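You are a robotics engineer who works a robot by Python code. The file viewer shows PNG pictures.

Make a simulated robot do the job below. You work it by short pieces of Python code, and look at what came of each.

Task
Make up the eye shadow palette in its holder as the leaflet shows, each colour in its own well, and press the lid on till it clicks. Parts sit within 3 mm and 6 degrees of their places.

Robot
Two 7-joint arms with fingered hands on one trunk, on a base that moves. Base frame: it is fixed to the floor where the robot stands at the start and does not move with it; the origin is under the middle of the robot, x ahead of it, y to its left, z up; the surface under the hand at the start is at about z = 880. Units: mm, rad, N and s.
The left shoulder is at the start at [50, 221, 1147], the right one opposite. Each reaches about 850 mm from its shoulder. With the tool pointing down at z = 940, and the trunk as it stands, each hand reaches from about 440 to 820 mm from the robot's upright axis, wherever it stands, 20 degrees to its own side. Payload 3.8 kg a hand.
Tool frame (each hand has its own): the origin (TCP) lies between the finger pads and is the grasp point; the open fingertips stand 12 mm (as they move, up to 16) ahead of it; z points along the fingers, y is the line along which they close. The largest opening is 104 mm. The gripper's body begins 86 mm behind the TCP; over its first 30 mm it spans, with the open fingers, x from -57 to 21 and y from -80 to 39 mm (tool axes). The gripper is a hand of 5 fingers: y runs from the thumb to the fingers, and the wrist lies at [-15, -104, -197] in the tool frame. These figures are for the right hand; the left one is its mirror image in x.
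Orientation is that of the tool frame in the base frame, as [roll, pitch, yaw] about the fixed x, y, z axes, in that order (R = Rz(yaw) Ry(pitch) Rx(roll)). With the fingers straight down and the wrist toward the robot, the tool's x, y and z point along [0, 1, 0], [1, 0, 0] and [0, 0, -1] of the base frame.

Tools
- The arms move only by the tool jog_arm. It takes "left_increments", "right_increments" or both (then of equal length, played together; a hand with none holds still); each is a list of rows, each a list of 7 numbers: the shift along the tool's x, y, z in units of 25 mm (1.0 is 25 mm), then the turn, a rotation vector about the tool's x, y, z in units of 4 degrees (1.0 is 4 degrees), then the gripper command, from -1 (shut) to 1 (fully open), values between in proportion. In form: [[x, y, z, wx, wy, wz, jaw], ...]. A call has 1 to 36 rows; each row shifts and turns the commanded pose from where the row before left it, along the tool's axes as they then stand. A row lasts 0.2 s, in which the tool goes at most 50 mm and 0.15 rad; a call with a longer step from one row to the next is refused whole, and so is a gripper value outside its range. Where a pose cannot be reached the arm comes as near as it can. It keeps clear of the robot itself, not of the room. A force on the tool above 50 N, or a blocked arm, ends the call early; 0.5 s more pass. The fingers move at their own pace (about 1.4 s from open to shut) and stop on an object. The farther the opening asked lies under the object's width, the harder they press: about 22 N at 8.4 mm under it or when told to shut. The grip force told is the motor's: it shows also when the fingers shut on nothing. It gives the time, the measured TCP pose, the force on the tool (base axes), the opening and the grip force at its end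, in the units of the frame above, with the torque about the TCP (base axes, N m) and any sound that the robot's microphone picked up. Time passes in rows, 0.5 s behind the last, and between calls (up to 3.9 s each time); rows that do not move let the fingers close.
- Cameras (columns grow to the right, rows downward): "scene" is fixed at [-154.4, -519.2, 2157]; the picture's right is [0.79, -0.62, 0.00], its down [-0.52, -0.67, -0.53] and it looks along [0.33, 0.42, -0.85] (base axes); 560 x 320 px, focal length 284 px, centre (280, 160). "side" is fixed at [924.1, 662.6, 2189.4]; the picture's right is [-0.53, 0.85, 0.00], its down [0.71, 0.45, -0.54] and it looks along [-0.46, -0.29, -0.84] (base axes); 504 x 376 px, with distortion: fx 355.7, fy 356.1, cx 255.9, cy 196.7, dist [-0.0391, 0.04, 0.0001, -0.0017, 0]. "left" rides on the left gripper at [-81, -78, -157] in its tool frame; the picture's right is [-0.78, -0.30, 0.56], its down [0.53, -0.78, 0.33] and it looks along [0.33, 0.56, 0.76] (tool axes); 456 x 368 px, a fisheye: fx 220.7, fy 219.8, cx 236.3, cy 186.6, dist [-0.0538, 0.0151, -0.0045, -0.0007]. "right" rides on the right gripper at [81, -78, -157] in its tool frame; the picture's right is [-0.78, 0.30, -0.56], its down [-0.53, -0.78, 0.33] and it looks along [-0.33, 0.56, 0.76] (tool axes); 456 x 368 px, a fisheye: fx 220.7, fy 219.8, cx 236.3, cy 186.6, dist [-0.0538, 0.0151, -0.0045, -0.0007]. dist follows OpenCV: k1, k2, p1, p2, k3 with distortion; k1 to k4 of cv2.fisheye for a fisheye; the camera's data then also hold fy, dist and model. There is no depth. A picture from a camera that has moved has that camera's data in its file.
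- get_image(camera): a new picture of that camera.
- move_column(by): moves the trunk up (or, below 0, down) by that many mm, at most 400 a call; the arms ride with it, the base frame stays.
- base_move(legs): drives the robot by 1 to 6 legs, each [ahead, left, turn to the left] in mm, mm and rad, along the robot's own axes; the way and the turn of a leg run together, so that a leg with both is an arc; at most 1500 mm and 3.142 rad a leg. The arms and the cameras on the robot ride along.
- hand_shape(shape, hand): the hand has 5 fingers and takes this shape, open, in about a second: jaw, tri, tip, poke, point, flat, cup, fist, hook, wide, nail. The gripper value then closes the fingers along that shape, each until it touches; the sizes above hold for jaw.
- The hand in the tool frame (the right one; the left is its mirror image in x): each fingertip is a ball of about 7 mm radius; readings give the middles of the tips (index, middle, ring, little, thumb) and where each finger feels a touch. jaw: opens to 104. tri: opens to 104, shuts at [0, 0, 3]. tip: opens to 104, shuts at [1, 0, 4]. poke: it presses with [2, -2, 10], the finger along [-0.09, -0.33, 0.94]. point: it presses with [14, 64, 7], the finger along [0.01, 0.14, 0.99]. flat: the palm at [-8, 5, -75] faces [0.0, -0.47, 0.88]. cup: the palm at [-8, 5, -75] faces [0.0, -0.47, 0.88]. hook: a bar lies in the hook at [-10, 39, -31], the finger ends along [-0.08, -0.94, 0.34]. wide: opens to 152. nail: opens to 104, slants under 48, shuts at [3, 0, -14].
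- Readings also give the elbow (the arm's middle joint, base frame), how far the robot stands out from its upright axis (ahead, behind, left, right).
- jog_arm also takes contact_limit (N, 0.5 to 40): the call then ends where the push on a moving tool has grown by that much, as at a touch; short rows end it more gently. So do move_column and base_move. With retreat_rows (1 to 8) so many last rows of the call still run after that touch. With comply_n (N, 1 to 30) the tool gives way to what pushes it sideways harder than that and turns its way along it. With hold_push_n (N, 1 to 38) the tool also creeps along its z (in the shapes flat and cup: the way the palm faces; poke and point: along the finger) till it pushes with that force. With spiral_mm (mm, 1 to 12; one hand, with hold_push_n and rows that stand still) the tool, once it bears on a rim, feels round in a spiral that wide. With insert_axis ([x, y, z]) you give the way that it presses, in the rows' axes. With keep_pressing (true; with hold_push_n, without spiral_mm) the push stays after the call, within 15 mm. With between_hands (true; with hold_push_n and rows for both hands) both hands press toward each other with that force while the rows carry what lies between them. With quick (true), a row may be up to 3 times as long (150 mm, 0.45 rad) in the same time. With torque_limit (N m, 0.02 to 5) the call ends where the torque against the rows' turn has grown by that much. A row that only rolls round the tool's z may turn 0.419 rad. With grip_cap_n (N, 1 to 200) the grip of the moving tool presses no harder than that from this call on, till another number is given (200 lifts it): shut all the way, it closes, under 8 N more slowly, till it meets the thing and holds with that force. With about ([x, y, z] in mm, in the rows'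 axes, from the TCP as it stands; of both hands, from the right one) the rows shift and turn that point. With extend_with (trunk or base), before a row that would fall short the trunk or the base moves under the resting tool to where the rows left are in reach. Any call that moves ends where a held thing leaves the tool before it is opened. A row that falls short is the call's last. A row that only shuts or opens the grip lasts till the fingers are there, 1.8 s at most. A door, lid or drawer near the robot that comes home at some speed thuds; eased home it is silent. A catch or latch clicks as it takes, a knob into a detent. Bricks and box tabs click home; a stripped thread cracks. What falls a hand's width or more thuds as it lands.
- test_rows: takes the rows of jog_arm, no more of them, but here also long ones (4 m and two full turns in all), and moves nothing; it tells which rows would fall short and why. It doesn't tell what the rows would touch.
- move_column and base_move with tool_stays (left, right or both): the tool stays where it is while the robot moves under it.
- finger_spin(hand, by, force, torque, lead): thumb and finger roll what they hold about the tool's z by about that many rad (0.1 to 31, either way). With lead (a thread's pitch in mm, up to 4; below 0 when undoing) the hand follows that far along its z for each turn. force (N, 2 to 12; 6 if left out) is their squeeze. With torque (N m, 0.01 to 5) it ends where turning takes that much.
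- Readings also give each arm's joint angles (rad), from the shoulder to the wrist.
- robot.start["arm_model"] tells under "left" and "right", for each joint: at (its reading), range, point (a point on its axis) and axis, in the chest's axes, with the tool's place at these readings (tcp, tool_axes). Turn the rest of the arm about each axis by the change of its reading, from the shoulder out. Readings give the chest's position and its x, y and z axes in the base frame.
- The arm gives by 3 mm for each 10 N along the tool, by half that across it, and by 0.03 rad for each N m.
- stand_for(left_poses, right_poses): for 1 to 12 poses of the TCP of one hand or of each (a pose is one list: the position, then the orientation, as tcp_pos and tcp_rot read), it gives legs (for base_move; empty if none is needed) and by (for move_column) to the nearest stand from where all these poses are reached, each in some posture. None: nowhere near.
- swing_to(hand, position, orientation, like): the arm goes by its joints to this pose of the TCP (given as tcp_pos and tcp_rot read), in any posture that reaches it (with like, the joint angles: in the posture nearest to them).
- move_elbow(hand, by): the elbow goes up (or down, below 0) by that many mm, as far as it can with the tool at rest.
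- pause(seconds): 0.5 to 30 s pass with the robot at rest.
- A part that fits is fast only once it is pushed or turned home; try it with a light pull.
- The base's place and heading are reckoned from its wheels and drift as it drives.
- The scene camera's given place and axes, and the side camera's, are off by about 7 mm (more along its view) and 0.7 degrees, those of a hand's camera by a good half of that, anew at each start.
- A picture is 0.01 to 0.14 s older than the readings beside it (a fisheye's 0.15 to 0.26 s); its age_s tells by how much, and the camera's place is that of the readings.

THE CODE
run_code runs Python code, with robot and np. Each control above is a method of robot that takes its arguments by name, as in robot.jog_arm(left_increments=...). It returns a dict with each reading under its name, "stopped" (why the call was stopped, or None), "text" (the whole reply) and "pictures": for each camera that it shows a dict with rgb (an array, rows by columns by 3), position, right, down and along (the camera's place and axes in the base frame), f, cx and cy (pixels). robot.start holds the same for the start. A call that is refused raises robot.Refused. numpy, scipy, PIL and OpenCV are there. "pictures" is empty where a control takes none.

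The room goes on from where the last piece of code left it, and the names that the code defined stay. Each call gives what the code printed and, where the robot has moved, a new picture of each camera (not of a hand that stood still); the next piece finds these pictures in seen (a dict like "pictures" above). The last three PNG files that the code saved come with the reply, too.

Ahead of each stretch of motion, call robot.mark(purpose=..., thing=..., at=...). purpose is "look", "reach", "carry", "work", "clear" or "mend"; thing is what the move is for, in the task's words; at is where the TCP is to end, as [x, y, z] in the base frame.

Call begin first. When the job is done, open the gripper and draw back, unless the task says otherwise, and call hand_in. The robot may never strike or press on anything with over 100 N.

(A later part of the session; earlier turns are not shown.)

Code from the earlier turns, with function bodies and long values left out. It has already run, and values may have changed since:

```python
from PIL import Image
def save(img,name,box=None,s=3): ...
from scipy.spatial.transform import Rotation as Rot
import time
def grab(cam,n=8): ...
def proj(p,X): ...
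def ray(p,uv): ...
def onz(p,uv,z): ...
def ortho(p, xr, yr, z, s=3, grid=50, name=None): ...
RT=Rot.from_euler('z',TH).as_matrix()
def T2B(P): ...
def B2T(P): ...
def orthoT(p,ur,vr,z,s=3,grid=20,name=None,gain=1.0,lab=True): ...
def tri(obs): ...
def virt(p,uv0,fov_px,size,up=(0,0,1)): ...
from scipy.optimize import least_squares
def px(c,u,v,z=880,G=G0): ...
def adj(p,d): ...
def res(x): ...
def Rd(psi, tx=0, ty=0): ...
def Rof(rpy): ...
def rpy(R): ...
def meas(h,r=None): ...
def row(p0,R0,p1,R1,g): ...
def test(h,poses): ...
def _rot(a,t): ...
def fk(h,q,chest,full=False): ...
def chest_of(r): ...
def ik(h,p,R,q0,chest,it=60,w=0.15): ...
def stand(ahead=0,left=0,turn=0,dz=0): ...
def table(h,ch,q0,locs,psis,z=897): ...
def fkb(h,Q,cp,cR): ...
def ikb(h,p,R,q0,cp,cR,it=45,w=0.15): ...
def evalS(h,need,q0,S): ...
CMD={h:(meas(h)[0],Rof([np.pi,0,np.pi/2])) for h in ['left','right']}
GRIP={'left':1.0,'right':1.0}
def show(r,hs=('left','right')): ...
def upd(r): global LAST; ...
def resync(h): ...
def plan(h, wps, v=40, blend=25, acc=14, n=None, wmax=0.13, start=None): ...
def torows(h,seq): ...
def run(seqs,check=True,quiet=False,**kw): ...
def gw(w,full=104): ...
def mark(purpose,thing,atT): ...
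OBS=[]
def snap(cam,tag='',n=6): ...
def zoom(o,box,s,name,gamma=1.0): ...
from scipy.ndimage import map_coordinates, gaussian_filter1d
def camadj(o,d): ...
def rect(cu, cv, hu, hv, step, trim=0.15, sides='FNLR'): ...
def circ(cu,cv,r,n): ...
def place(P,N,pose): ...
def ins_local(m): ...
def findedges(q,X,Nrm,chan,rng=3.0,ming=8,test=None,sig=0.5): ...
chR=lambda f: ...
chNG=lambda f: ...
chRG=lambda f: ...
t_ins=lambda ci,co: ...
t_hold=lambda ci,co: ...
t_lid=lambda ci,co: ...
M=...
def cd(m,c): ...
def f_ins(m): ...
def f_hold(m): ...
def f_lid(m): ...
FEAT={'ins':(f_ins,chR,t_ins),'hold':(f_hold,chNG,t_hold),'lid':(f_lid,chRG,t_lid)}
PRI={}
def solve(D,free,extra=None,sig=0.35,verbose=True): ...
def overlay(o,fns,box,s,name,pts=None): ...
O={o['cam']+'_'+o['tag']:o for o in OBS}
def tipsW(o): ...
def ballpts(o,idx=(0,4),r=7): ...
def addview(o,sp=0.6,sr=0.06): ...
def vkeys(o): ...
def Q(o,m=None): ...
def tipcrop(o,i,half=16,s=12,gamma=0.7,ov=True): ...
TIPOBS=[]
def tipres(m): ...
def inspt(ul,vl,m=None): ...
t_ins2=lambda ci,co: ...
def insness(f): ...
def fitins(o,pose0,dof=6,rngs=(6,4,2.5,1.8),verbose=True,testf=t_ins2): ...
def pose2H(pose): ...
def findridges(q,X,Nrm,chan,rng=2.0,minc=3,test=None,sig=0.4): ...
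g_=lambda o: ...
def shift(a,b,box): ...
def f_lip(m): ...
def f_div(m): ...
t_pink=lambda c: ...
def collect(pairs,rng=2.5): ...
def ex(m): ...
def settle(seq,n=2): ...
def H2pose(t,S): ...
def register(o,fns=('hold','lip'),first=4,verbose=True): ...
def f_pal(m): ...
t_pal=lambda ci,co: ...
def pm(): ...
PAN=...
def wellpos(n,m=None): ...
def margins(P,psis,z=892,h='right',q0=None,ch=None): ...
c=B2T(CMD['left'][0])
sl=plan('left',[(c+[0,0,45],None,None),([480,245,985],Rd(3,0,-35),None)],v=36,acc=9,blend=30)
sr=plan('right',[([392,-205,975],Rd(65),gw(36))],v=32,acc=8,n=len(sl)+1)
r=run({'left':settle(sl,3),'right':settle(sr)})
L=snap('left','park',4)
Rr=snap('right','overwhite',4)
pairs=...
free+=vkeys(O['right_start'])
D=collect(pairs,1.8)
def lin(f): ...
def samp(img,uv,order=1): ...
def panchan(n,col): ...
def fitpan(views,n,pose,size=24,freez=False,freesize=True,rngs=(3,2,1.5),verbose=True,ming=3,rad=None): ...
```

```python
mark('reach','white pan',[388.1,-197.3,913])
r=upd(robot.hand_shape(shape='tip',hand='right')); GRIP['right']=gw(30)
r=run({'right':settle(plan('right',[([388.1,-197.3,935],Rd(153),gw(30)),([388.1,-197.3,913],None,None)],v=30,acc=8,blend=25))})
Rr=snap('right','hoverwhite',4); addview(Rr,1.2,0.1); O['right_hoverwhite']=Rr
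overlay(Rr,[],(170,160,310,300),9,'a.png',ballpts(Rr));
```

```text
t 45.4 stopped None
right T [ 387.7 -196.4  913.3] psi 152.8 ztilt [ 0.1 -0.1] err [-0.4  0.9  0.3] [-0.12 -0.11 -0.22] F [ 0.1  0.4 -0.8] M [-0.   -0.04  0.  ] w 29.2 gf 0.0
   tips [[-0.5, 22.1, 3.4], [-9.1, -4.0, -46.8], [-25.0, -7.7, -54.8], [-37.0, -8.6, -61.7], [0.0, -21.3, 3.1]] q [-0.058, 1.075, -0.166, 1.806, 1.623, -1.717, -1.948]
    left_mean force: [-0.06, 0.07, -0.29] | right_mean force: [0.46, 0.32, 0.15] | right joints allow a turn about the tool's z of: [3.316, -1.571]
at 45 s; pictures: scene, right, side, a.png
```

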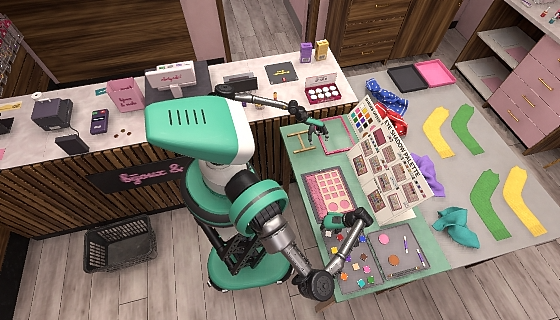

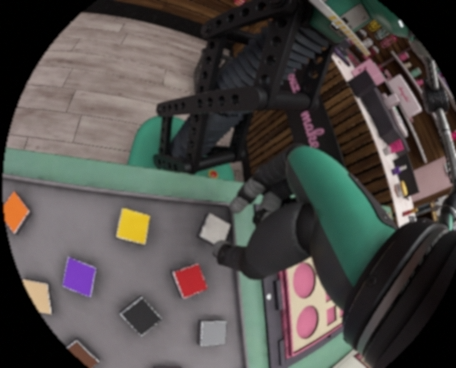

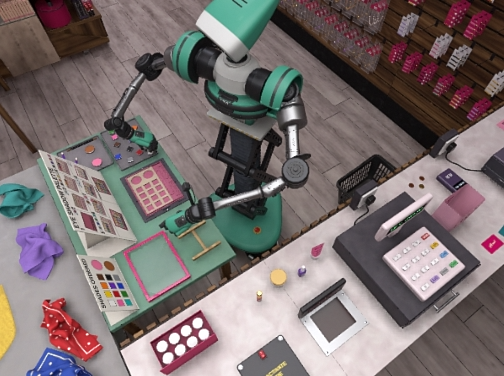

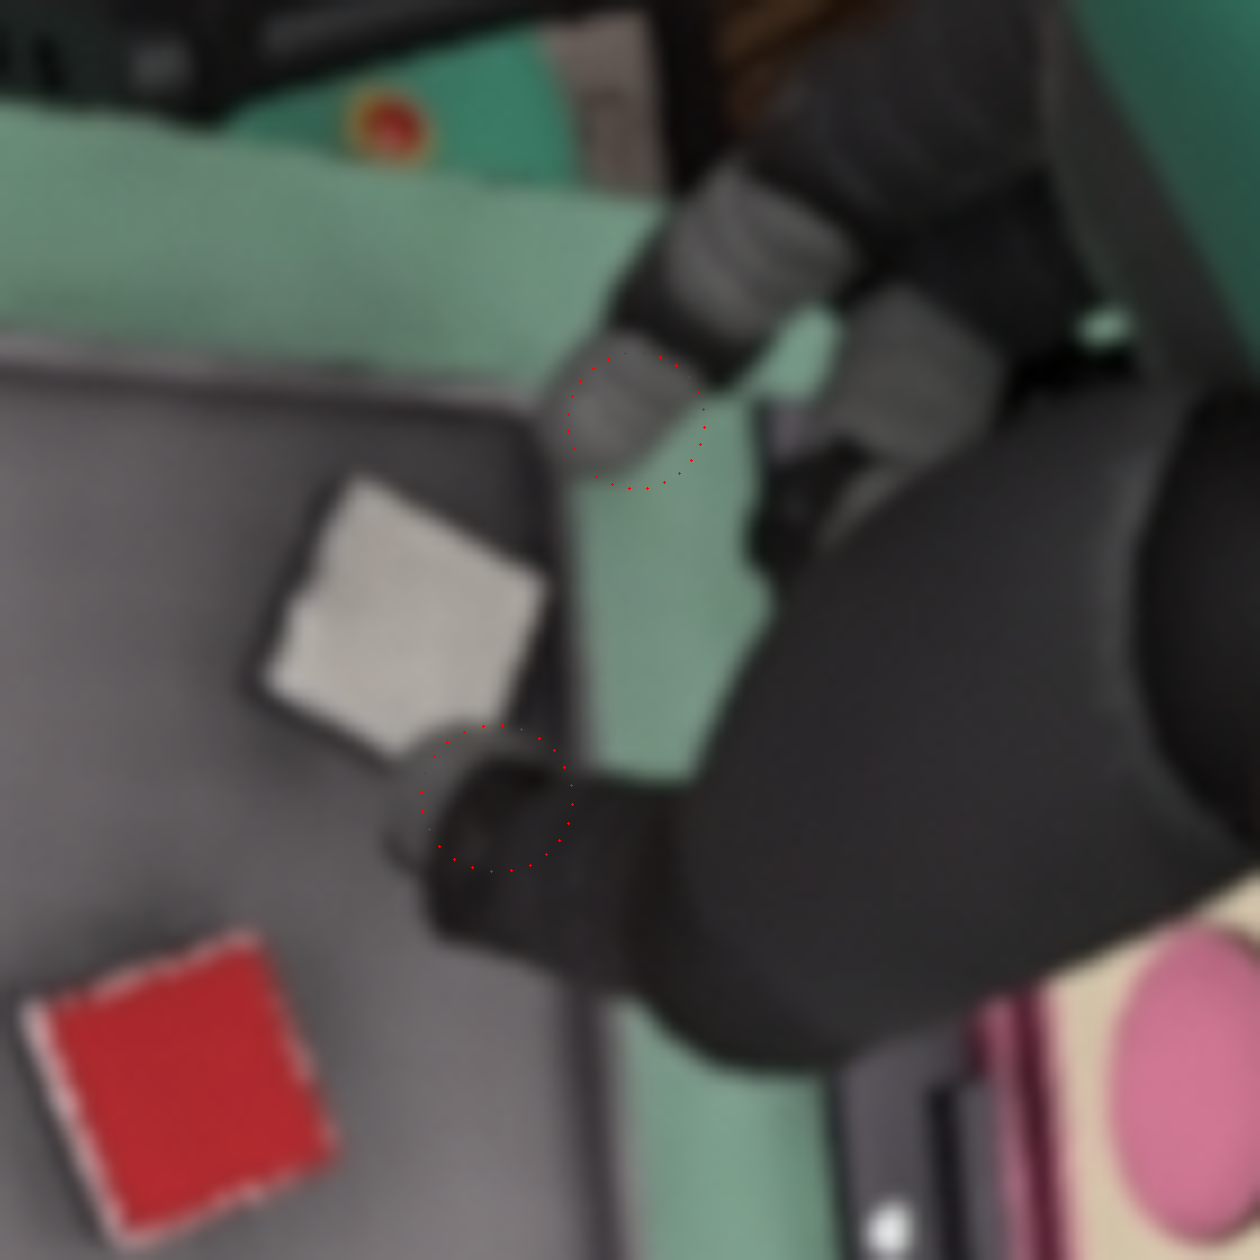

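```python
M.update(panz=893.8,pans=24.0)
for n,(u,v,yw) in PAN.items():
    x=fitpan([O['right_start']],n,[u+0.5,v-0.5,893.8,yw],verbose=False,freesize=False)
    M[n+'_u'],M[n+'_v'],M[n+'_y']=map(float,x[[0,1,3]]); M[n+'_s']=24.
def mkpan(n):
    return lambda m: place(*rect(0,0,m[n+'_s']/2,m[n+'_s']/2,7),[m[n+'_u'],m[n+'_v'],m['panz'],m[n+'_y']])
PCOL={}
for n in PAN:
    o=O['right_start']; PCOL[n]=samp(o['f32'],proj(Q(o),T2B([M[n+'_u'],M[n+'_v'],M['panz']]))[None])[0]
    def mk(n):
        c=PCOL[n]
        return lambda ci,co:np.linalg.norm(ci/np.linalg.norm(ci,axis=1,keepdims=True)-c/np.linalg.norm(c),axis=1)<0.2
    FEAT['pan_'+n]=(mkpan(n),panchan(n,PCOL[n]),mk(n))
_collect0=collect
def collect(pairs,rng=2.5):
    D=[]
    for o,fn in pairs:
        if fn.startswith('pan_'):
            f,ch,ts=FEAT[fn]; X,N=f(M); E,n,ok=findedges(Q(o),X,N,ch,rng,ming=5,test=ts,sig=0.6); D.append((o,fn,E,n,ok))
        else: D+=_collect0([(o,fn)],rng)
    return D
print({n:np.round([M[n+'_u'],M[n+'_v'],M[n+'_y']],1).tolist() for n in PAN})
H=O['right_hoverwhite']
pp=[(O['right_start'],'pan_'+n) for n in ['yellow','purple','red','beige','pink','orange','blue']]+[(O['right_overwhite'],'pan_'+n) for n in ['yellow','purple','beige']]+[(H,'pan_'+n) for n in ['yellow','purple','red']]+[(L,'pan_'+n) for n in ['red','blue']]
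for it in range(3):
    D=collect([(H,'pan_'+n) for n in ['yellow','purple','red']],5-1.5*it); solve(D,vkeys(H),verbose=it==2)
pairs+=pp+[(H,'hold'),(H,'pal')]
free+=vkeys(H)+['panz']+[n+s for n in ['yellow','purple','red','beige','pink','orange','blue'] for s in('_u','_v','_y','_s')]
def ex(m): return np.r_[tipres(m)*0.25,(m['bv']-m['hv'])/0.3,(m['byaw']-m['hyaw'])/0.1,(m['pz']-892.9)/0.7]
t=time.time()
for it in range(2):
    D=collect(pairs,2.0); solve(D,free,extra=ex,verbose=False)
pm(); print(time.time()-t); print(tipres(M).reshape(-1,2).T*1.3)
for o in OBS:
    if 'v%d_0'%o['id'] in M: print(o['cam'],o['tag'],[round(M[k],2) for k in vkeys(o)])
```

```text
{'white': [386.9, -198.9, -26.5], 'yellow': [386.9, -275.5, -11.3], 'orange': [388.3, -388.5, -34.7], 'brown': [502.2, -334.2, 34.8], 'pink': [493.5, -385.5, -3.5], 'red': [432.4, -227.4, 15.4], 'purple': [431.2, -322.4, -17.8], 'black': [462.3, -273.5, 44.8], 'teal': [449.0, -430.9, 15.2], 'green': [493.0, -428.5, -14.2], 'blue': [528.1, -259.6, -11.0], 'grey': [485.8, -210.6, -5.3], 'beige': [452.5, -363.6, -0.5]}
v19_0=3.95(0.30) v19_1=-0.86(0.29) v19_2=0.82(0.23) v19_3=-0.00(0.09) v19_4=0.13(0.09) v19_5=0.04(0.07)
right hoverwhite pan_yellow 28 mean 0.19 mad 0.11; right hoverwhite pan_purple 28 mean 0.12 mad 0.29; right hoverwhite pan_red 28 mean 0.25 mad 0.15; 
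{'iu': 420.5, 'iv': 317.62, 'iz': 896.4, 'iyaw': 2.01, 'iW': 121.85, 'iL': 223.04, 'pitch': 37.58, 'c4': -22.56, 'well': 26.81, 'rU': 29.0, 'rV': -78.25, 'rD': 46.63, 'hu': 462.77, 'hv': -5.26, 'hz': 882.97, 'hyaw': -0.03, 'hW': 217.03, 'hL': 277.32, 'lu': 609.94, 'lv': 330.36, 'lz': 892.79, 'lyaw': -0.01, 'lWi': 154.0, 'lLi': 215.58, 'left0': -0.08, 'left1': 0.56, 'left2': -2.5, 'left3': -0.04, 'left4': -0.39, 'left5': -0.41, 'right0': 1.9, 'right1': 0.88, 'right2': 2.41, 'right3': -0.13, 'right4': -0.01, 'right5': -0.11, 'side0': 1.96, 'side1': 3.6, 'side2': -6.83, 'side3': -0.03, 'side4': -0.05, 'side5': 0.25, 'scene0': 4.19, 'scene1': -2.52, 'scene2': -0.81, 'scene3': 0.2, 'scene4': 0.3, 'scene5': 0.17, 'bu': 462.93, 'bv': -5.09, 'bz': 895.68, 'byaw': 0.03, 'bW': 167.56, 'bL': 227.91, 'dU': -42.77, 'dz': 893.93, 'pu': 482.99, 'pv': -5.4, 'pz': 893.04, 'pyaw': -0.13, 'panz': 891.98, 'pans': 24.0, 'white_u': 386.95, 'white_v': -198.86, 'white_y': -26.48, 'white_s': 24.0, 'yellow_u': 387.86, 'yellow_v': -277.36, 'yellow_y': -11.2, 'yellow_s': 23.73, 'orange_u': 389.19, 'orange_v': -390.64, 'orange_y': -34.65, 'orange_s': 23.98, 'brown_u': 502.25, 'brown_v': -334.17, 'brown_y': 34.8, 'brown_s': 24.0, 'pink_u': 494.77, 'pink_v': -387.55, 'pink_y': -3.66, 'pink_s': 24.51, 'red_u': 433.28, 'red_v': -229.13, 'red_y': 16.14, 'red_s': 23.53, 'purple_u': 432.25, 'purple_v': -324.24, 'purple_y': -16.09, 'purple_s': 23.79, 'black_u': 462.31, 'black_v': -273.47, 'black_y': 44.84, 'black_s': 24.0, 'teal_u': 448.97, 'teal_v': -430.86, 'teal_y': 15.22, 'teal_s': 24.0, 'green_u': 492.95, 'green_v': -428.48, 'green_y': -14.16, 'green_s': 24.0, 'blue_u': 529.34, 'blue_v': -261.27, 'blue_y': -10.89, 'blue_s': 24.32, 'grey_u': 485.84, 'grey_v': -210.63, 'grey_y': -5.31, 'grey_s': 24.0, 'beige_u':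 453.49, 'beige_v': -365.7, 'beige_y': -0.22, 'beige_s': 24.85}
73.31078433990479
[[-1.78 -1.33 -1.32 -1.22 -1.71 -1.77 -3.36 -3.51 -0.23  0.43 -0.1  -2.1 ]
 [ 1.68  1.28  0.34  0.89  0.05 -0.6  -1.56  1.64  0.44 -0.04 -1.86 -0.52]]
left start [0.59, 0.09, 0.5, 0.0, -0.03, -0.03]
right start [0.45, 0.04, -0.24, -0.08, -0.03, -0.05]
left start2 [0.28, 0.02, 0.57, -0.02, -0.01, -0.05]
left overinsert [0.12, -0.54, -1.28, 0.33, -0.02, -0.08]
left nearinsert [-1.34, -1.01, -0.48, 0.1, -0.15, -0.08]
left gripinsert [-0.37, -0.18, -0.1, 0.01, -0.02, 0.01]
left carryinsert [0.0, 0.0, 0.0, 0.0, 0.0, 0.0]
left carryinsert2 [0.09, 0.24, -0.83, -0.03, 0.03, 0.03]
left insabove [0.21, 0.72, -1.75, -0.02, -0.06, 0.0]
left insdown [-0.12, -0.91, -0.33, 0.04, 0.1, -0.04]
left park [-1.91, -0.33, -0.17, 0.03, 0.08, 0.05]
right overwhite [-1.51, 0.46, 0.96, 0.03, 0.0, 0.03]
right hoverwhite [1.09, -0.2, 0.14, 0.07, 0.04, 0.04]
at 45 s; pictures: none, as the robot has not moved
```

```python
for o in OBS:
    if o['cam']=='right':
        p,R=o['tcp']; print(o['tag'],R.T@(o['position']-p))
CT={}
for h in ('left','right'):
    v=[(o['tcp'][1].T@(o['position']-o['tcp'][0]),Rot.from_matrix(o['tcp'][1].T@np.array([o['right'],o['down'],o['along']]).T)) for o in OBS if o['cam']==h]
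    CT[h]=(np.mean([x[0] for x in v],0),Rot.concatenate([x[1] for x in v]).mean().as_matrix())
def toolpose(o,m=None):
    # TCP pose implied by the (registered) camera pose
    m=m or M; q=Q(o,m); C=np.array([q['right'],q['down'],q['along']]).T; t,S=CT[o['cam']]; d=cd(m,o['cam'])
    t2=t+S@d[:3]; S2=S@Rot.from_rotvec(np.radians(d[3:])).as_matrix()
    R=C@S2.T; return q['position']-R@t2,R
p,R=toolpose(H); print('tool by camera',B2T(p),'cmd',B2T(CMD['right'][0]),'read',B2T(H['tcp'][0]))
x=fitpan([H],'white',[387.5,-200.5,M['panz'],-27],25)
print('pan in tool',R.T@(T2B(x[:3])-p))
for uv in [(236.0,206.7),(221.2,247.9)]:
    X=onz(Q(H),np.array(uv),p[2]-3.4); print('visual tip',R.T@(X-p),B2T(X))
X=p+np.array([[0,21.7,3.3],[0,-21.7,3.3]])@R.T; print(B2T(X))
Image.fromarray(np.hstack([orthoT(Q(o),(350,430),(-240,-165),z,9,grid=10) for o,z in [(H,890),(O['right_overwhite'],890)]])).save('a.png')
```

```text
start [  81.44  -77.47 -157.7 ]
start2 [  80.54  -77.77 -157.  ]
overwhite [  79.97  -77.87 -156.76]
hoverwhite [  81.32  -77.8  -155.92]
tool by camera [ 387.56 -196.09  912.77] cmd [ 388.1 -197.3  913. ] read [ 387.7  -196.36  913.3 ]
  white [ 387.84 -201.48  891.98  -26.46   25.42] [31] mad 0.11
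pan in tool [ 4.62 -2.65 20.81]
visual tip [ 1.3  20.25  3.33] [ 368.97 -187.98  909.37]
visual tip [  0.93 -21.61   3.48] [ 406.35 -206.82  909.37]
[[ 368.28 -186.16  909.39]
 [ 406.86 -206.04  909.55]]
at 45 s; pictures: a.png
```

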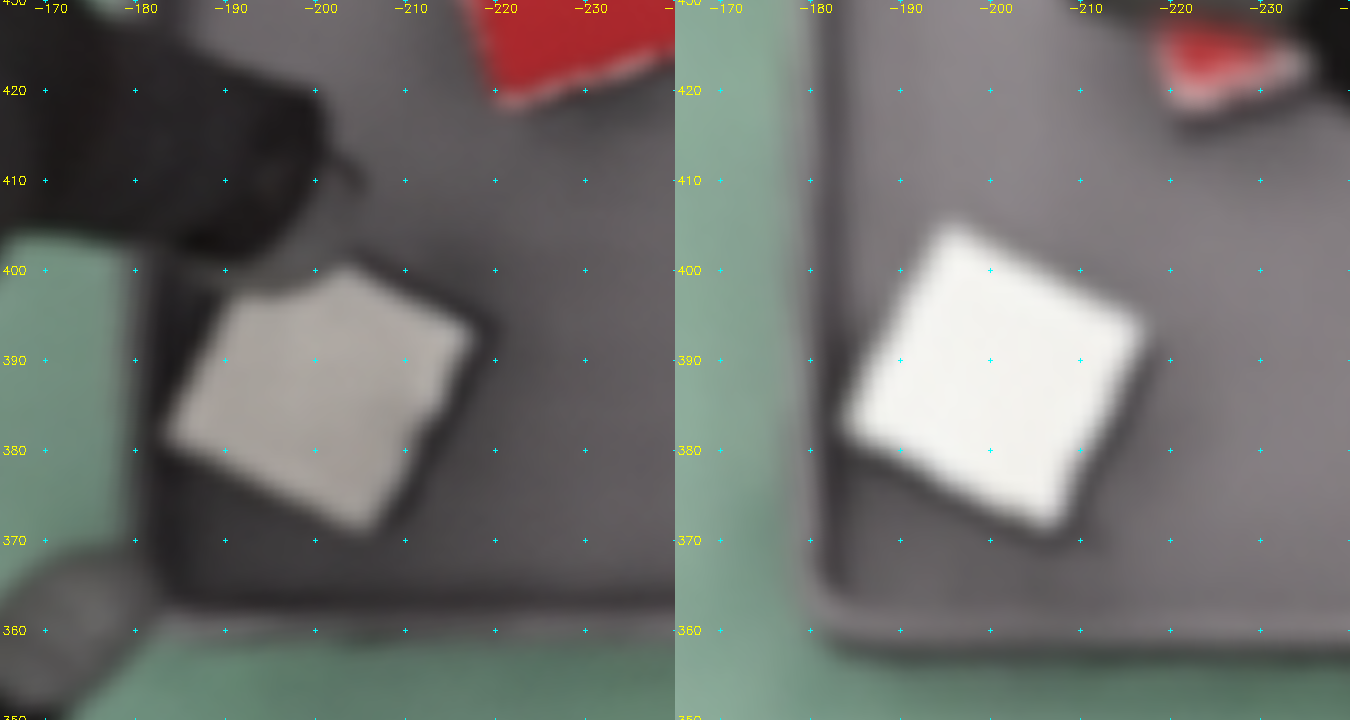

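```python
c=B2T(CMD['right'][0])+[1.9,-3.2,0]
mark('reach','white pan',[c[0],c[1],896])
r=run({'right':plan('right',[([c[0],c[1],907],None,None),([c[0],c[1],892],None,None)],v=3.5,acc=3,blend=2)},contact_limit=2.5)
r=upd(robot.pause(seconds=0.5)); show(r,['right'])
W=snap('right','atwhite',4); addview(W,1.5,0.1)
overlay(W,[],(170,160,310,300),9,'a.png',ballpts(W));
```

```text
t 47.4 stopped stopped in row 7 (right hand): the force on the tool changed by as much as was asked; the commanded pose now lies on the row's line, as far along as the tool got
right T [ 390.4 -199.3  896. ] psi 152.8 ztilt [ 0.  -0.1] err [0. 0. 0.] [-0.07 -0.   -0.22] F [-0.6 -0.3  0.4] M [ 0.    0.04 -0.01] w 30.6 gf 0.0
   tips [[-0.5, 22.1, 3.4], [-9.1, -4.0, -46.8], [-25.0, -7.7, -54.8], [-37.0, -8.6, -61.7], [0.1, -23.3, 3.0]] q [-0.045, 1.051, -0.195, 1.759, 1.592, -1.705, -1.984]
    right_touch: [[3.5, 24.6, 11.2], -, -, -, -] | right joints allow a turn about the tool's z of: [3.142, -1.571] | stopped in row 7 (right hand): the force on the tool changed by as much as was asked; the commanded pose now lies on the row's line, as far along as the tool got
t 47.9 stopped None
right T [ 390.5 -199.3  896. ] psi 152.8 ztilt [ 0.  -0.1] err [0.1 0.  0. ] [-0.07 -0.   -0.22] F [-0.5 -0.1  0.7] M [0.02 0.05 0.02] w 30.6 gf 0.1
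   tips [[-0.5, 22.1, 3.4], [-9.1, -4.0, -46.8], [-25.0, -7.7, -54.8], [-37.0, -8.6, -61.7], [0.1, -23.3, 3.0]] q [-0.045, 1.051, -0.195, 1.759, 1.592, -1.705, -1.984]
    left_mean force: [-0.27, -0.22, -0.08] | right_mean force: [-0.11, -0.48, 0.97] | right_touch: [[2.7, 24.2, 10.5], -, -, -, -]
at 48 s; pictures: scene, right, side, a.png
```

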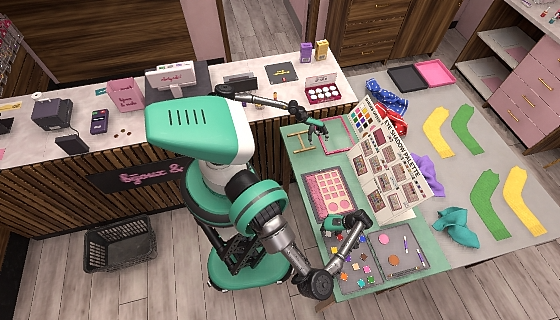

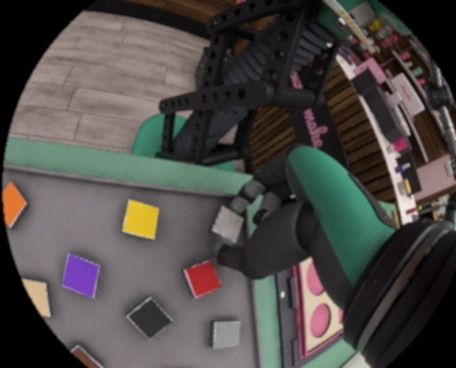

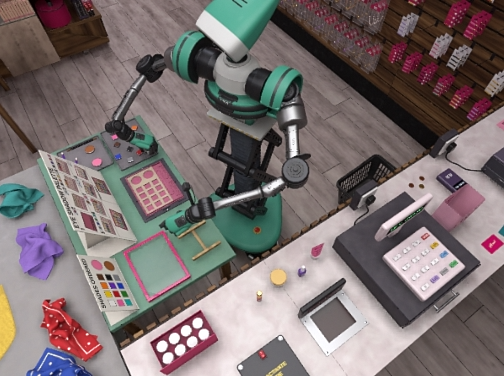

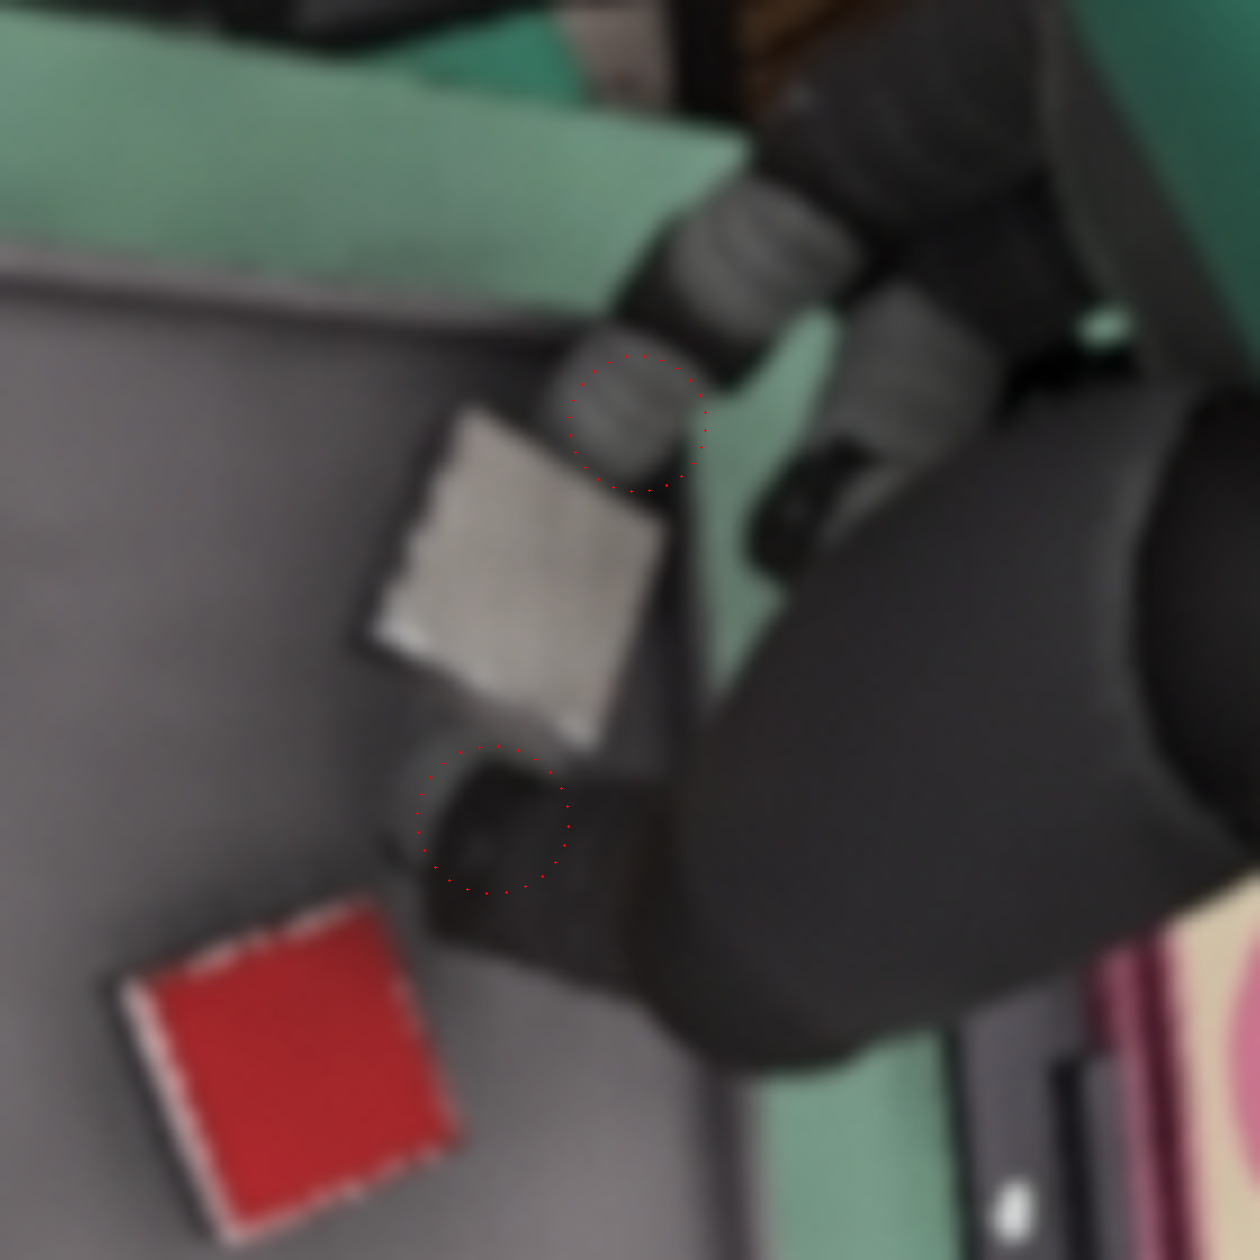

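```python
p,R=CMD['right']
r=run({'right':[(p,R,-1)]},grip_cap_n=4,check=False)
W2=snap('right','gripwhite',4); addview(W2,1.5,0.1)
def intool(o,n,x0,size=24,**kw):
    x=fitpan([o],n,x0,size,**kw); p,R=toolpose(o); Rt=RT.T@R; psi=np.degrees(np.arctan2(Rt[1,1],Rt[0,1]))
    return R.T@(T2B(x[:3])-p),(x[3]-psi+45)%90-45,x
print(intool(W,'white',[387.8,-201.5,M['panz'],-27],25)[:2]); print(intool(W2,'white',[387.8,-201.5,M['panz'],-27],25)[:2])
zoom(W2,(190,180,270,270),12,'a.png',0.7)
```

```text
t 48.8 stopped None
right T [ 390.4 -199.   896.2] psi 152.8 ztilt [ 0.  -0.1] err [-0.   0.3  0.2] [-0.07 -0.   -0.22] F [-0.2 -0.2  2.7] M [0.01 0.02 0.05] w 22.8 gf 4.0
   tips [[0.0, 18.1, 4.2], [-8.2, -3.4, -49.8], [-24.4, -6.7, -56.7], [-35.9, -8.1, -63.9], [-0.3, -18.9, 2.9]] q [-0.045, 1.051, -0.195, 1.761, 1.593, -1.705, -1.984]
    left_mean force: [-0.07, -0.08, -0.21] | right_mean force: [-0.04, 0.27, 2.14] | right_touch: [[1.0, 14.9, 7.2], -, -, -, [0.1, -12.8, 2.1]] | right joints allow a turn about the tool's z of: [3.142, -1.571]
  white [ 387.66 -202.99  891.98  -27.07   25.38] [36] mad 0.19
(array([2.56, 1.21, 3.25]), np.float64(0.21361896226403587))
  white [ 388.76 -203.95  891.98  -26.57   25.08] [36] mad 0.42
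(array([ 3.04, -0.44,  3.49]), np.float64(0.7293469200477034))
at 49 s; pictures: scene, right, side, a.png
```

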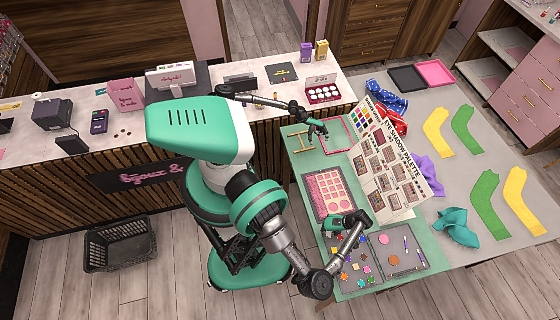

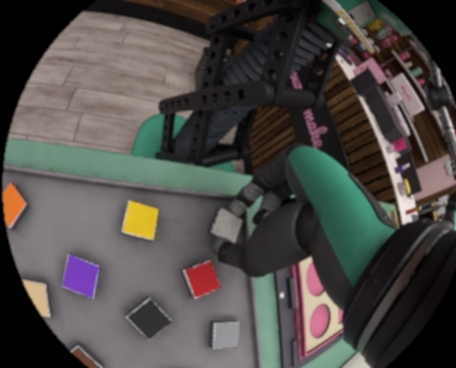

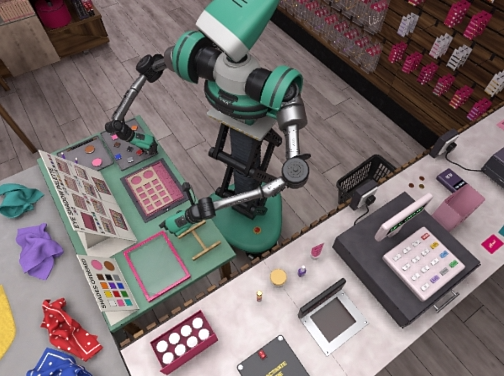

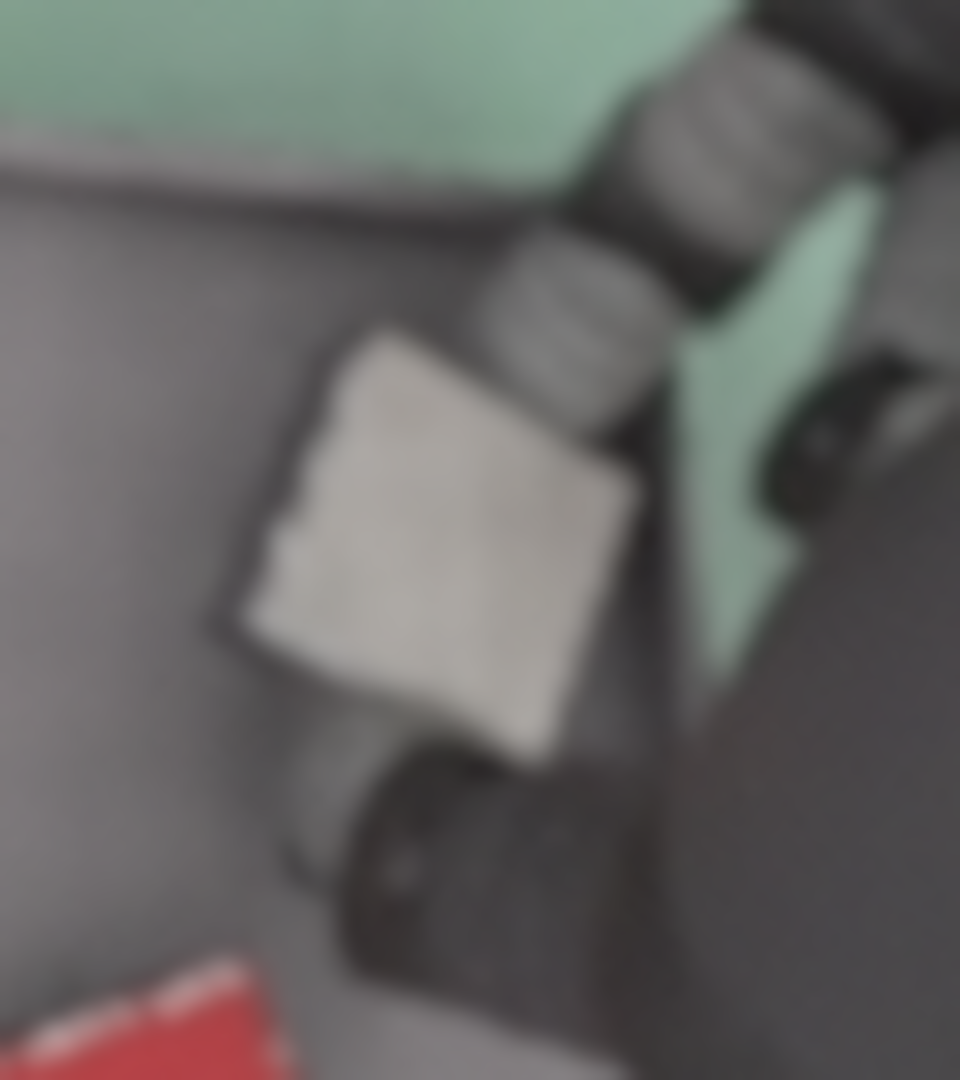

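```python
c=B2T(CMD['right'][0])
mark('carry','white pan',[c[0]+3,c[1],917])
r=run({'right':settle(plan('right',[([c[0]+3,c[1],917],None,None)],v=9,acc=4),3)})
W3=snap('right','liftwhite',4); addview(W3,1.5,0.1)
print(intool(W3,'white',[392,-204,M['panz']+21,-27],25)[:2])
zoom(W3,(190,180,270,270),12,'a.png',0.7)
```

```text
t 50.5 stopped None
right T [ 393.  -201.   916.8] psi 152.8 ztilt [ 0.1 -0.1] err [-0.4 -1.7 -0.2] [-0.12 -0.11 -0.22] F [-0.4 -0.6 -0.3] M [-0.01 -0.03  0.  ] w 23.3 gf 4.2
   tips [[0.0, 18.1, 4.2], [-7.2, -4.3, -55.4], [-24.9, -5.9, -61.8], [-36.9, -7.0, -68.1], [-0.3, -18.9, 2.9]] q [-0.045, 1.08, -0.161, 1.794, 1.632, -1.731, -1.955]
    left_mean force: [-0.34, -0.24, -0.04] | right_mean force: [-0.22, 0.11, 0.26] | right_touch: [[0.8, 13.5, 3.3], -, -, -, [0.5, -13.0, 3.1]] | right joints allow a turn about the tool's z of: [3.316, -1.571]
  white [ 389.67 -202.26  912.98  -27.06   24.01] [34] mad 0.36
(array([2.67, 1.08, 5.18]), np.float64(0.23982755674501277))
at 51 s; pictures: scene, right, side, a.png
```

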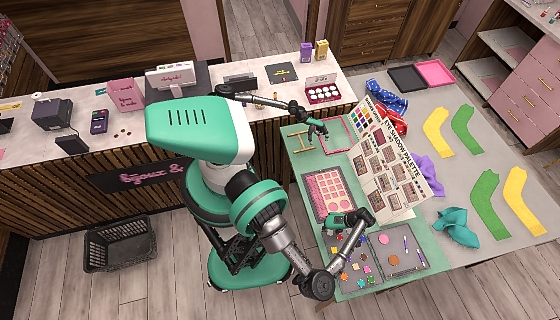

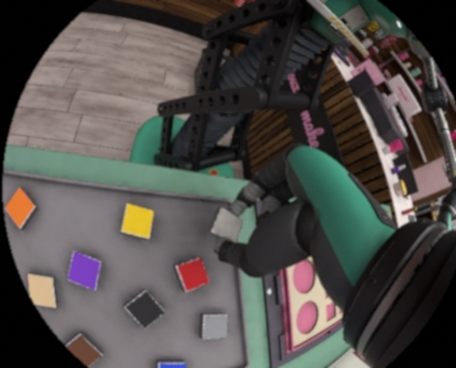

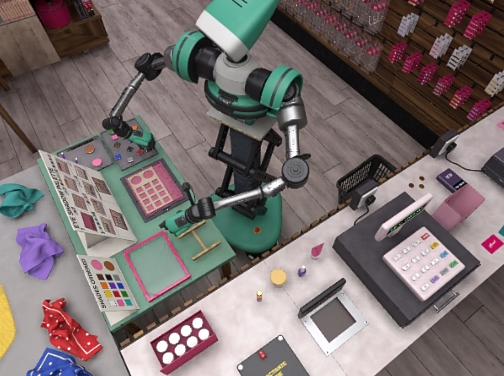

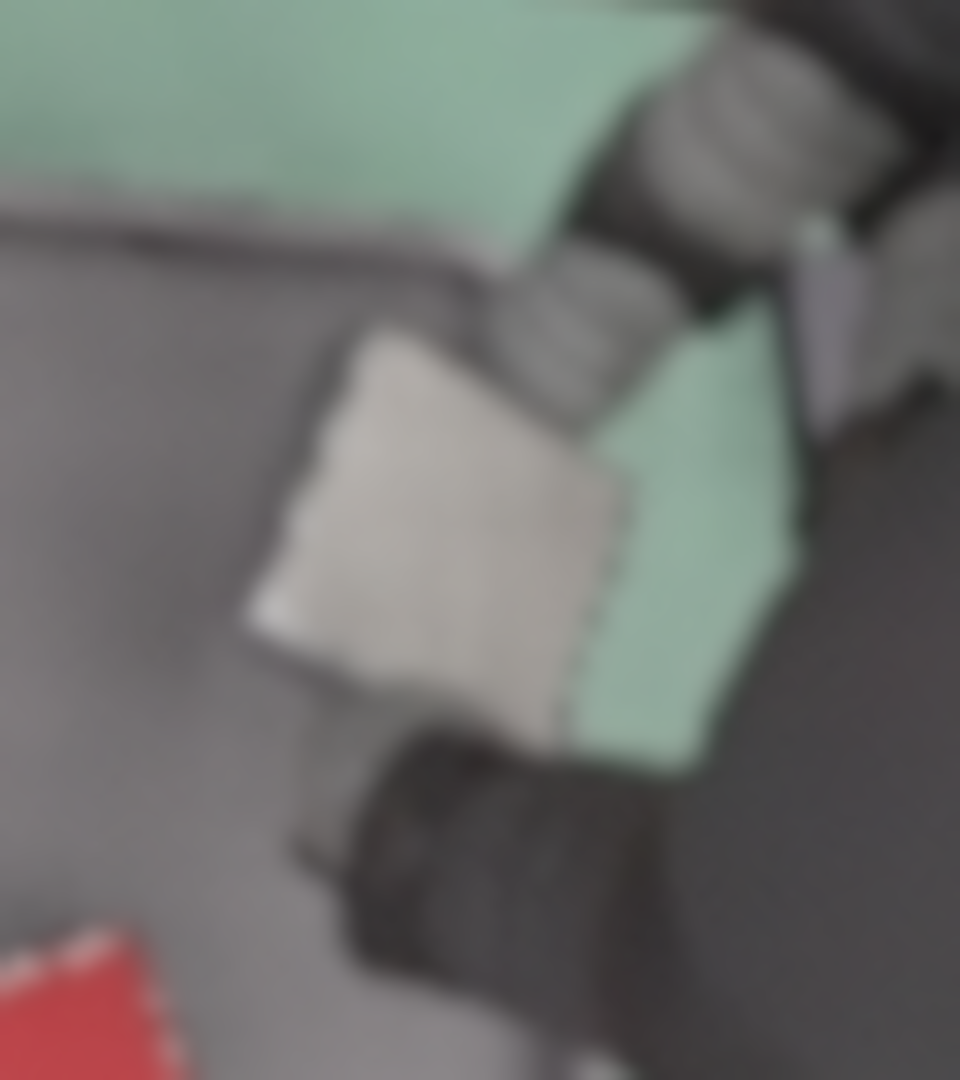

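```python
def tcp_for(xy,psi,off):
    R=RT.T@Rd(psi); d=R@np.array([off[0],off[1],0]); return np.array([xy[0]-d[0],xy[1]-d[1]])
psi=89.5; t=tcp_for(wellpos('white'),psi,(3.0,-0.4))
mark('carry','white pan',[*t,904])
r=run({'right':settle(plan('right',[([410,-170,932],Rd(145),None),([t[0]-4,t[1]-8,930],Rd(psi),None),([*t,909],None,None)],v=38,acc=9,blend=25))})
A=snap('right','above_white',4); addview(A,1.5,0.1); Lq=snap('left','above_white',4)
for k in range(6): M['v%d_%d'%(Lq['id'],k)]=M['v%d_%d'%(L['id'],k)]
register(A,('pal','pal'),first=4)
p,R=toolpose(A); print('tool by camera',B2T(p),'cmd',B2T(CMD['right'][0]))
overlay(A,['pal'],(100,150,300,368),6,'a.png');
zoom(Lq,(305,160,395,250),12,'b.png',0.8)
```

```text
t 53.8 stopped None
right T [523.3  86.2 908.5] psi 89.3 ztilt [0. 0.] err [-0.4  1.1 -0.5] [ 0.03 -0.   -0.21] F [-0.9 -0.1 -0.5] M [-0.04 -0.03 -0.01] w 23.3 gf 4.0
   tips [[0.0, 18.1, 4.2], [-7.2, -4.3, -55.4], [-24.9, -5.9, -61.8], [-36.9, -7.0, -68.1], [-0.3, -18.9, 2.9]] q [0.531, 0.45, -0.482, 1.429, 1.065, -1.257, -0.819]
    left_mean force: [-0.21, -0.06, -0.45] | right_mean force: [-0.05, 0.27, -0.22] | right_touch: [[0.1, 12.8, 4.3], -, -, -, [0.6, -12.8, 4.4]] | right joints allow a turn about the tool's z of: [3.491, -1.222]
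v23_0=0.94(0.29) v23_1=0.70(0.28) v23_2=0.74(0.20) v23_3=-0.01(0.08) v23_4=-0.07(0.09) v23_5=0.14(0.07)
right above_white pal 226 mean 0.08 mad 0.57; right above_white pal 226 mean 0.08 mad 0.57; 
tool by camera [523.24  84.4  907.58] cmd [523.79  85.08 909.  ]
at 54 s; pictures: scene, right, side, a.png, b.png
```

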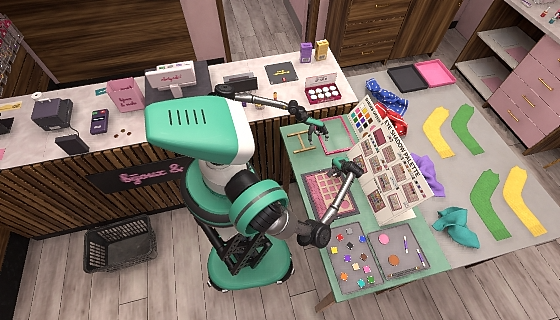

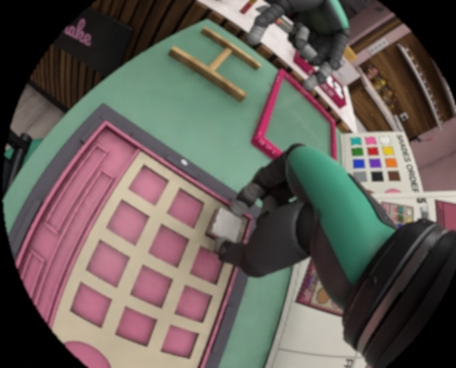

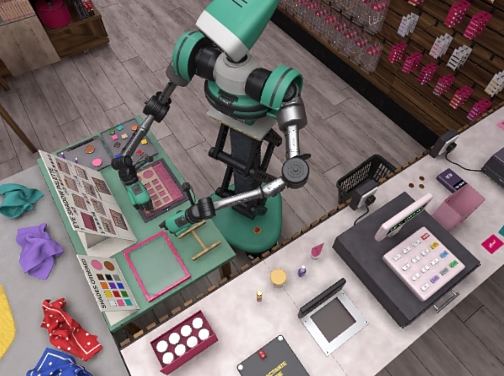

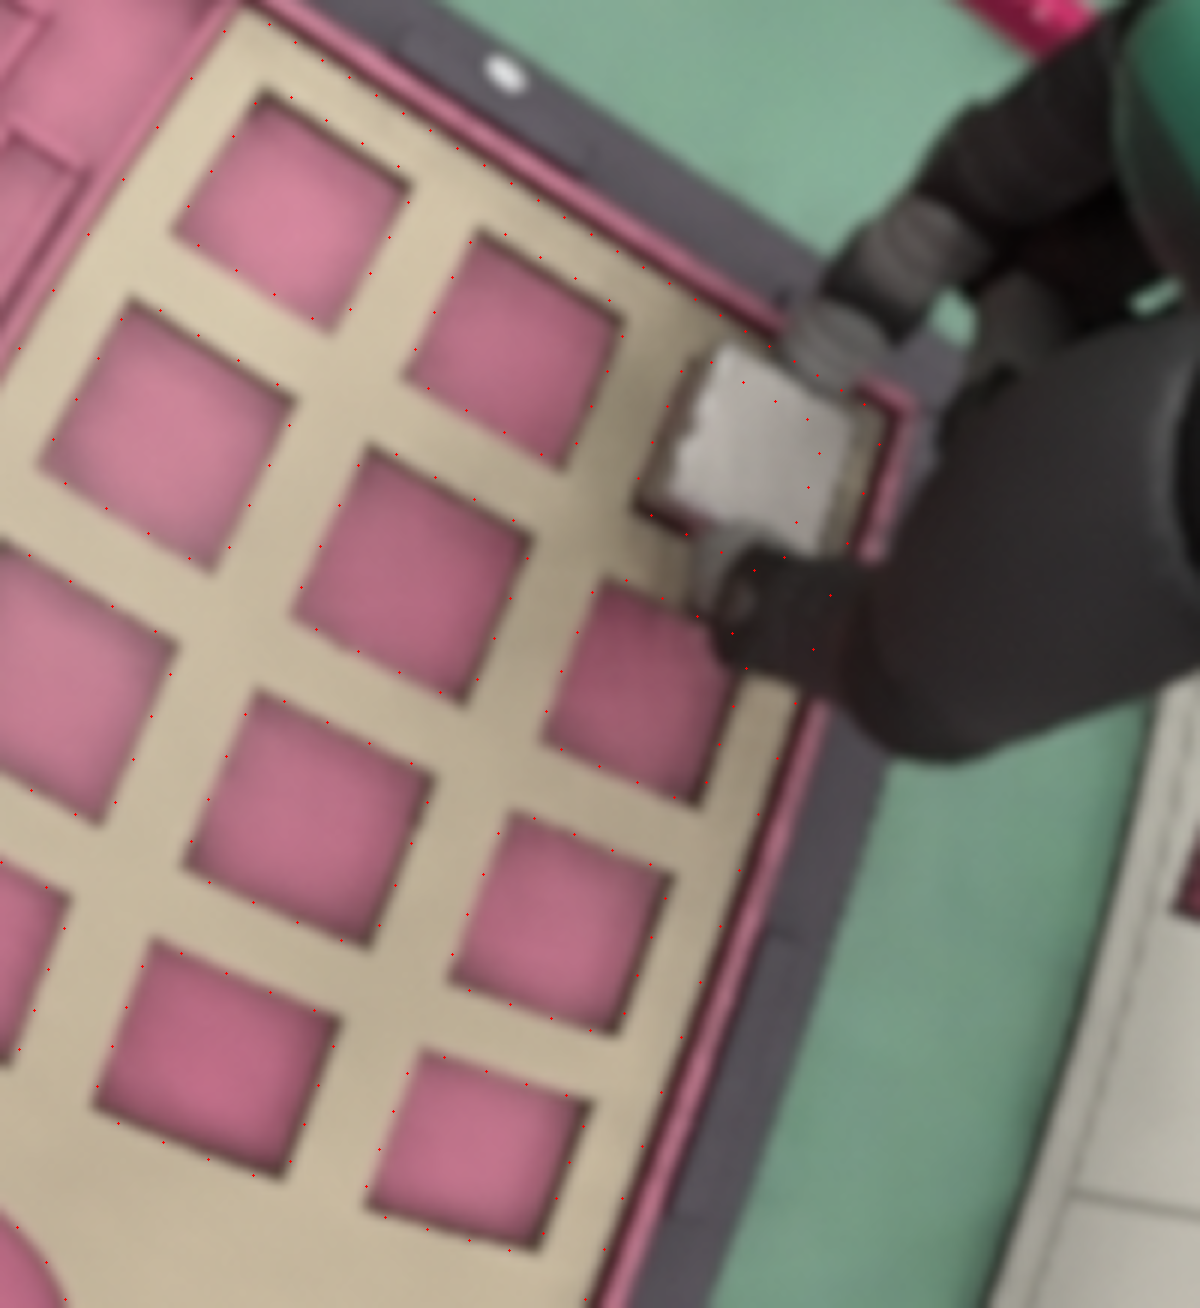

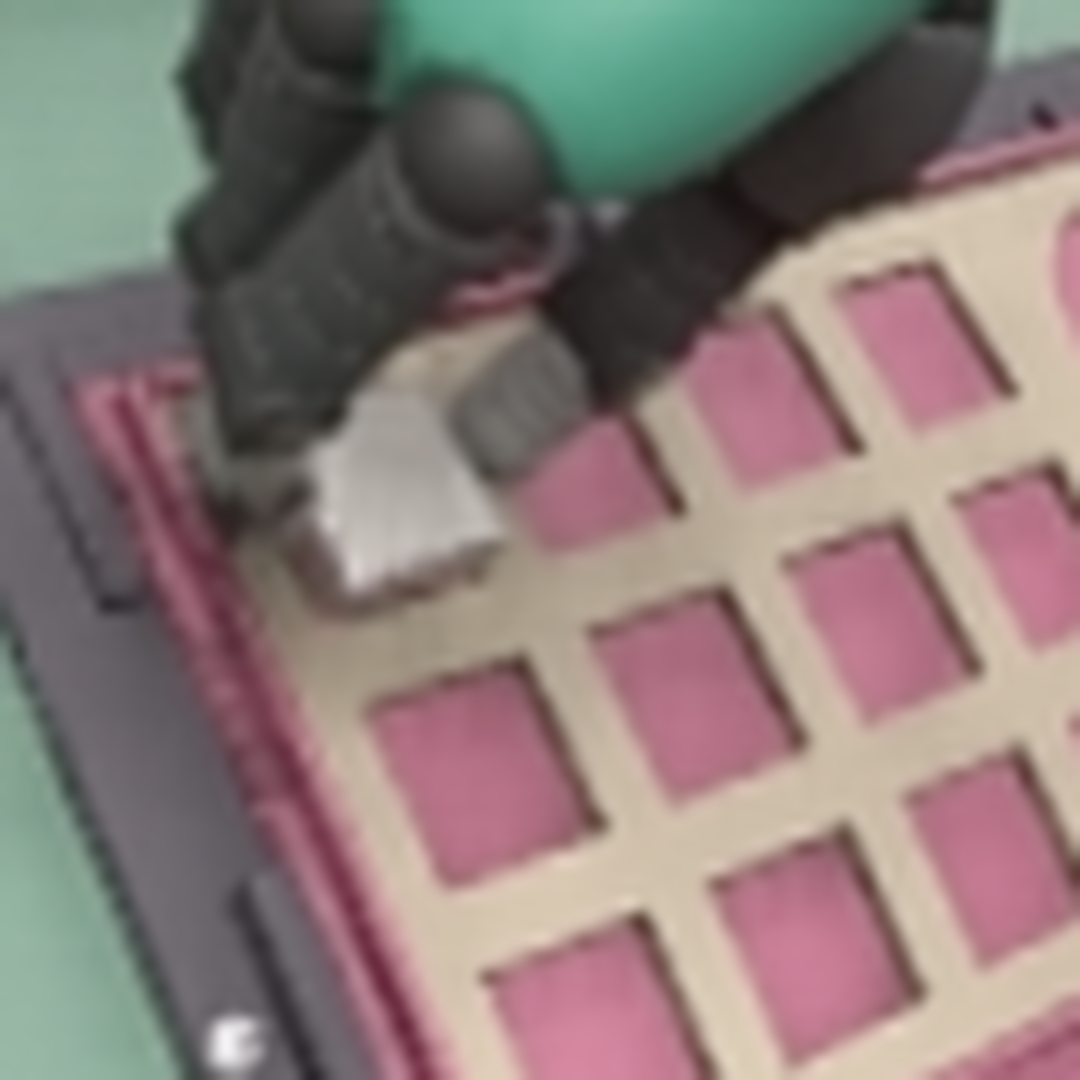

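```python
FEAT['pal']=(f_pal,lambda f:f[...,1]-0.46*f[...,0],t_pal)
def regpal(o,first=4,verbose=True,extra_fn=()):
    for it in range(3):
        f,ch,ts=FEAT['pal']; X,N=f(M); E,n,ok=findedges(Q(o),X,N,ch,first if it==0 else 1.8,ming=3,test=ts)
        ok[:96]=False  # outer edges may be hidden by the lip
        D=[(o,'pal',E,n,ok)]+collect([(o,fn) for fn in extra_fn],2.0)
        solve(D,vkeys(o),verbose=verbose and it==2,sig=0.2)
regpal(A); p,R=toolpose(A); print('tool by camera',B2T(p))
for k in range(6): PRI['v%d_%d'%(Lq['id'],k)]=(M['v%d_%d'%(L['id'],k)],0.7 if k<3 else 0.05)
regpal(Lq,2.5)
P,N=rect(0,0,12.3,12.3,9)
def panpts(x,s=24.6): return place(*rect(0,0,s/2,s/2,9),x)[0]
x=B2T(p+R@np.array([3.0,-0.4,3.4])); print('pred',x,'well',wellpos('white'))
xx=[*x,-0.2]
im1=overlay(A,[],(200,195,255,255),14,'a.png',panpts(xx)); im2=overlay(Lq,[],(315,180,360,220),21,'a.png',panpts(xx))
Image.fromarray(np.hstack([im1,im2])).save('a.png')
```

```text
v23_0=1.33(0.28) v23_1=0.91(0.27) v23_2=0.18(0.20) v23_3=0.11(0.08) v23_4=-0.03(0.09) v23_5=0.25(0.06)
right above_white pal 178 mean 0.07 mad 0.61; 
tool by camera [523.34  84.4  908.27]
v24_0=-2.37(0.34) v24_1=-0.34(0.30) v24_2=-0.27(0.44) v24_3=0.04(0.05) v24_4=0.13(0.04) v24_5=0.06(0.04)
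left above_white pal 213 mean 0.05 mad 0.22; 
pred [520.32  84.05 904.88] well [520.78  84.7 ]
at 54 s; pictures: a.png
```

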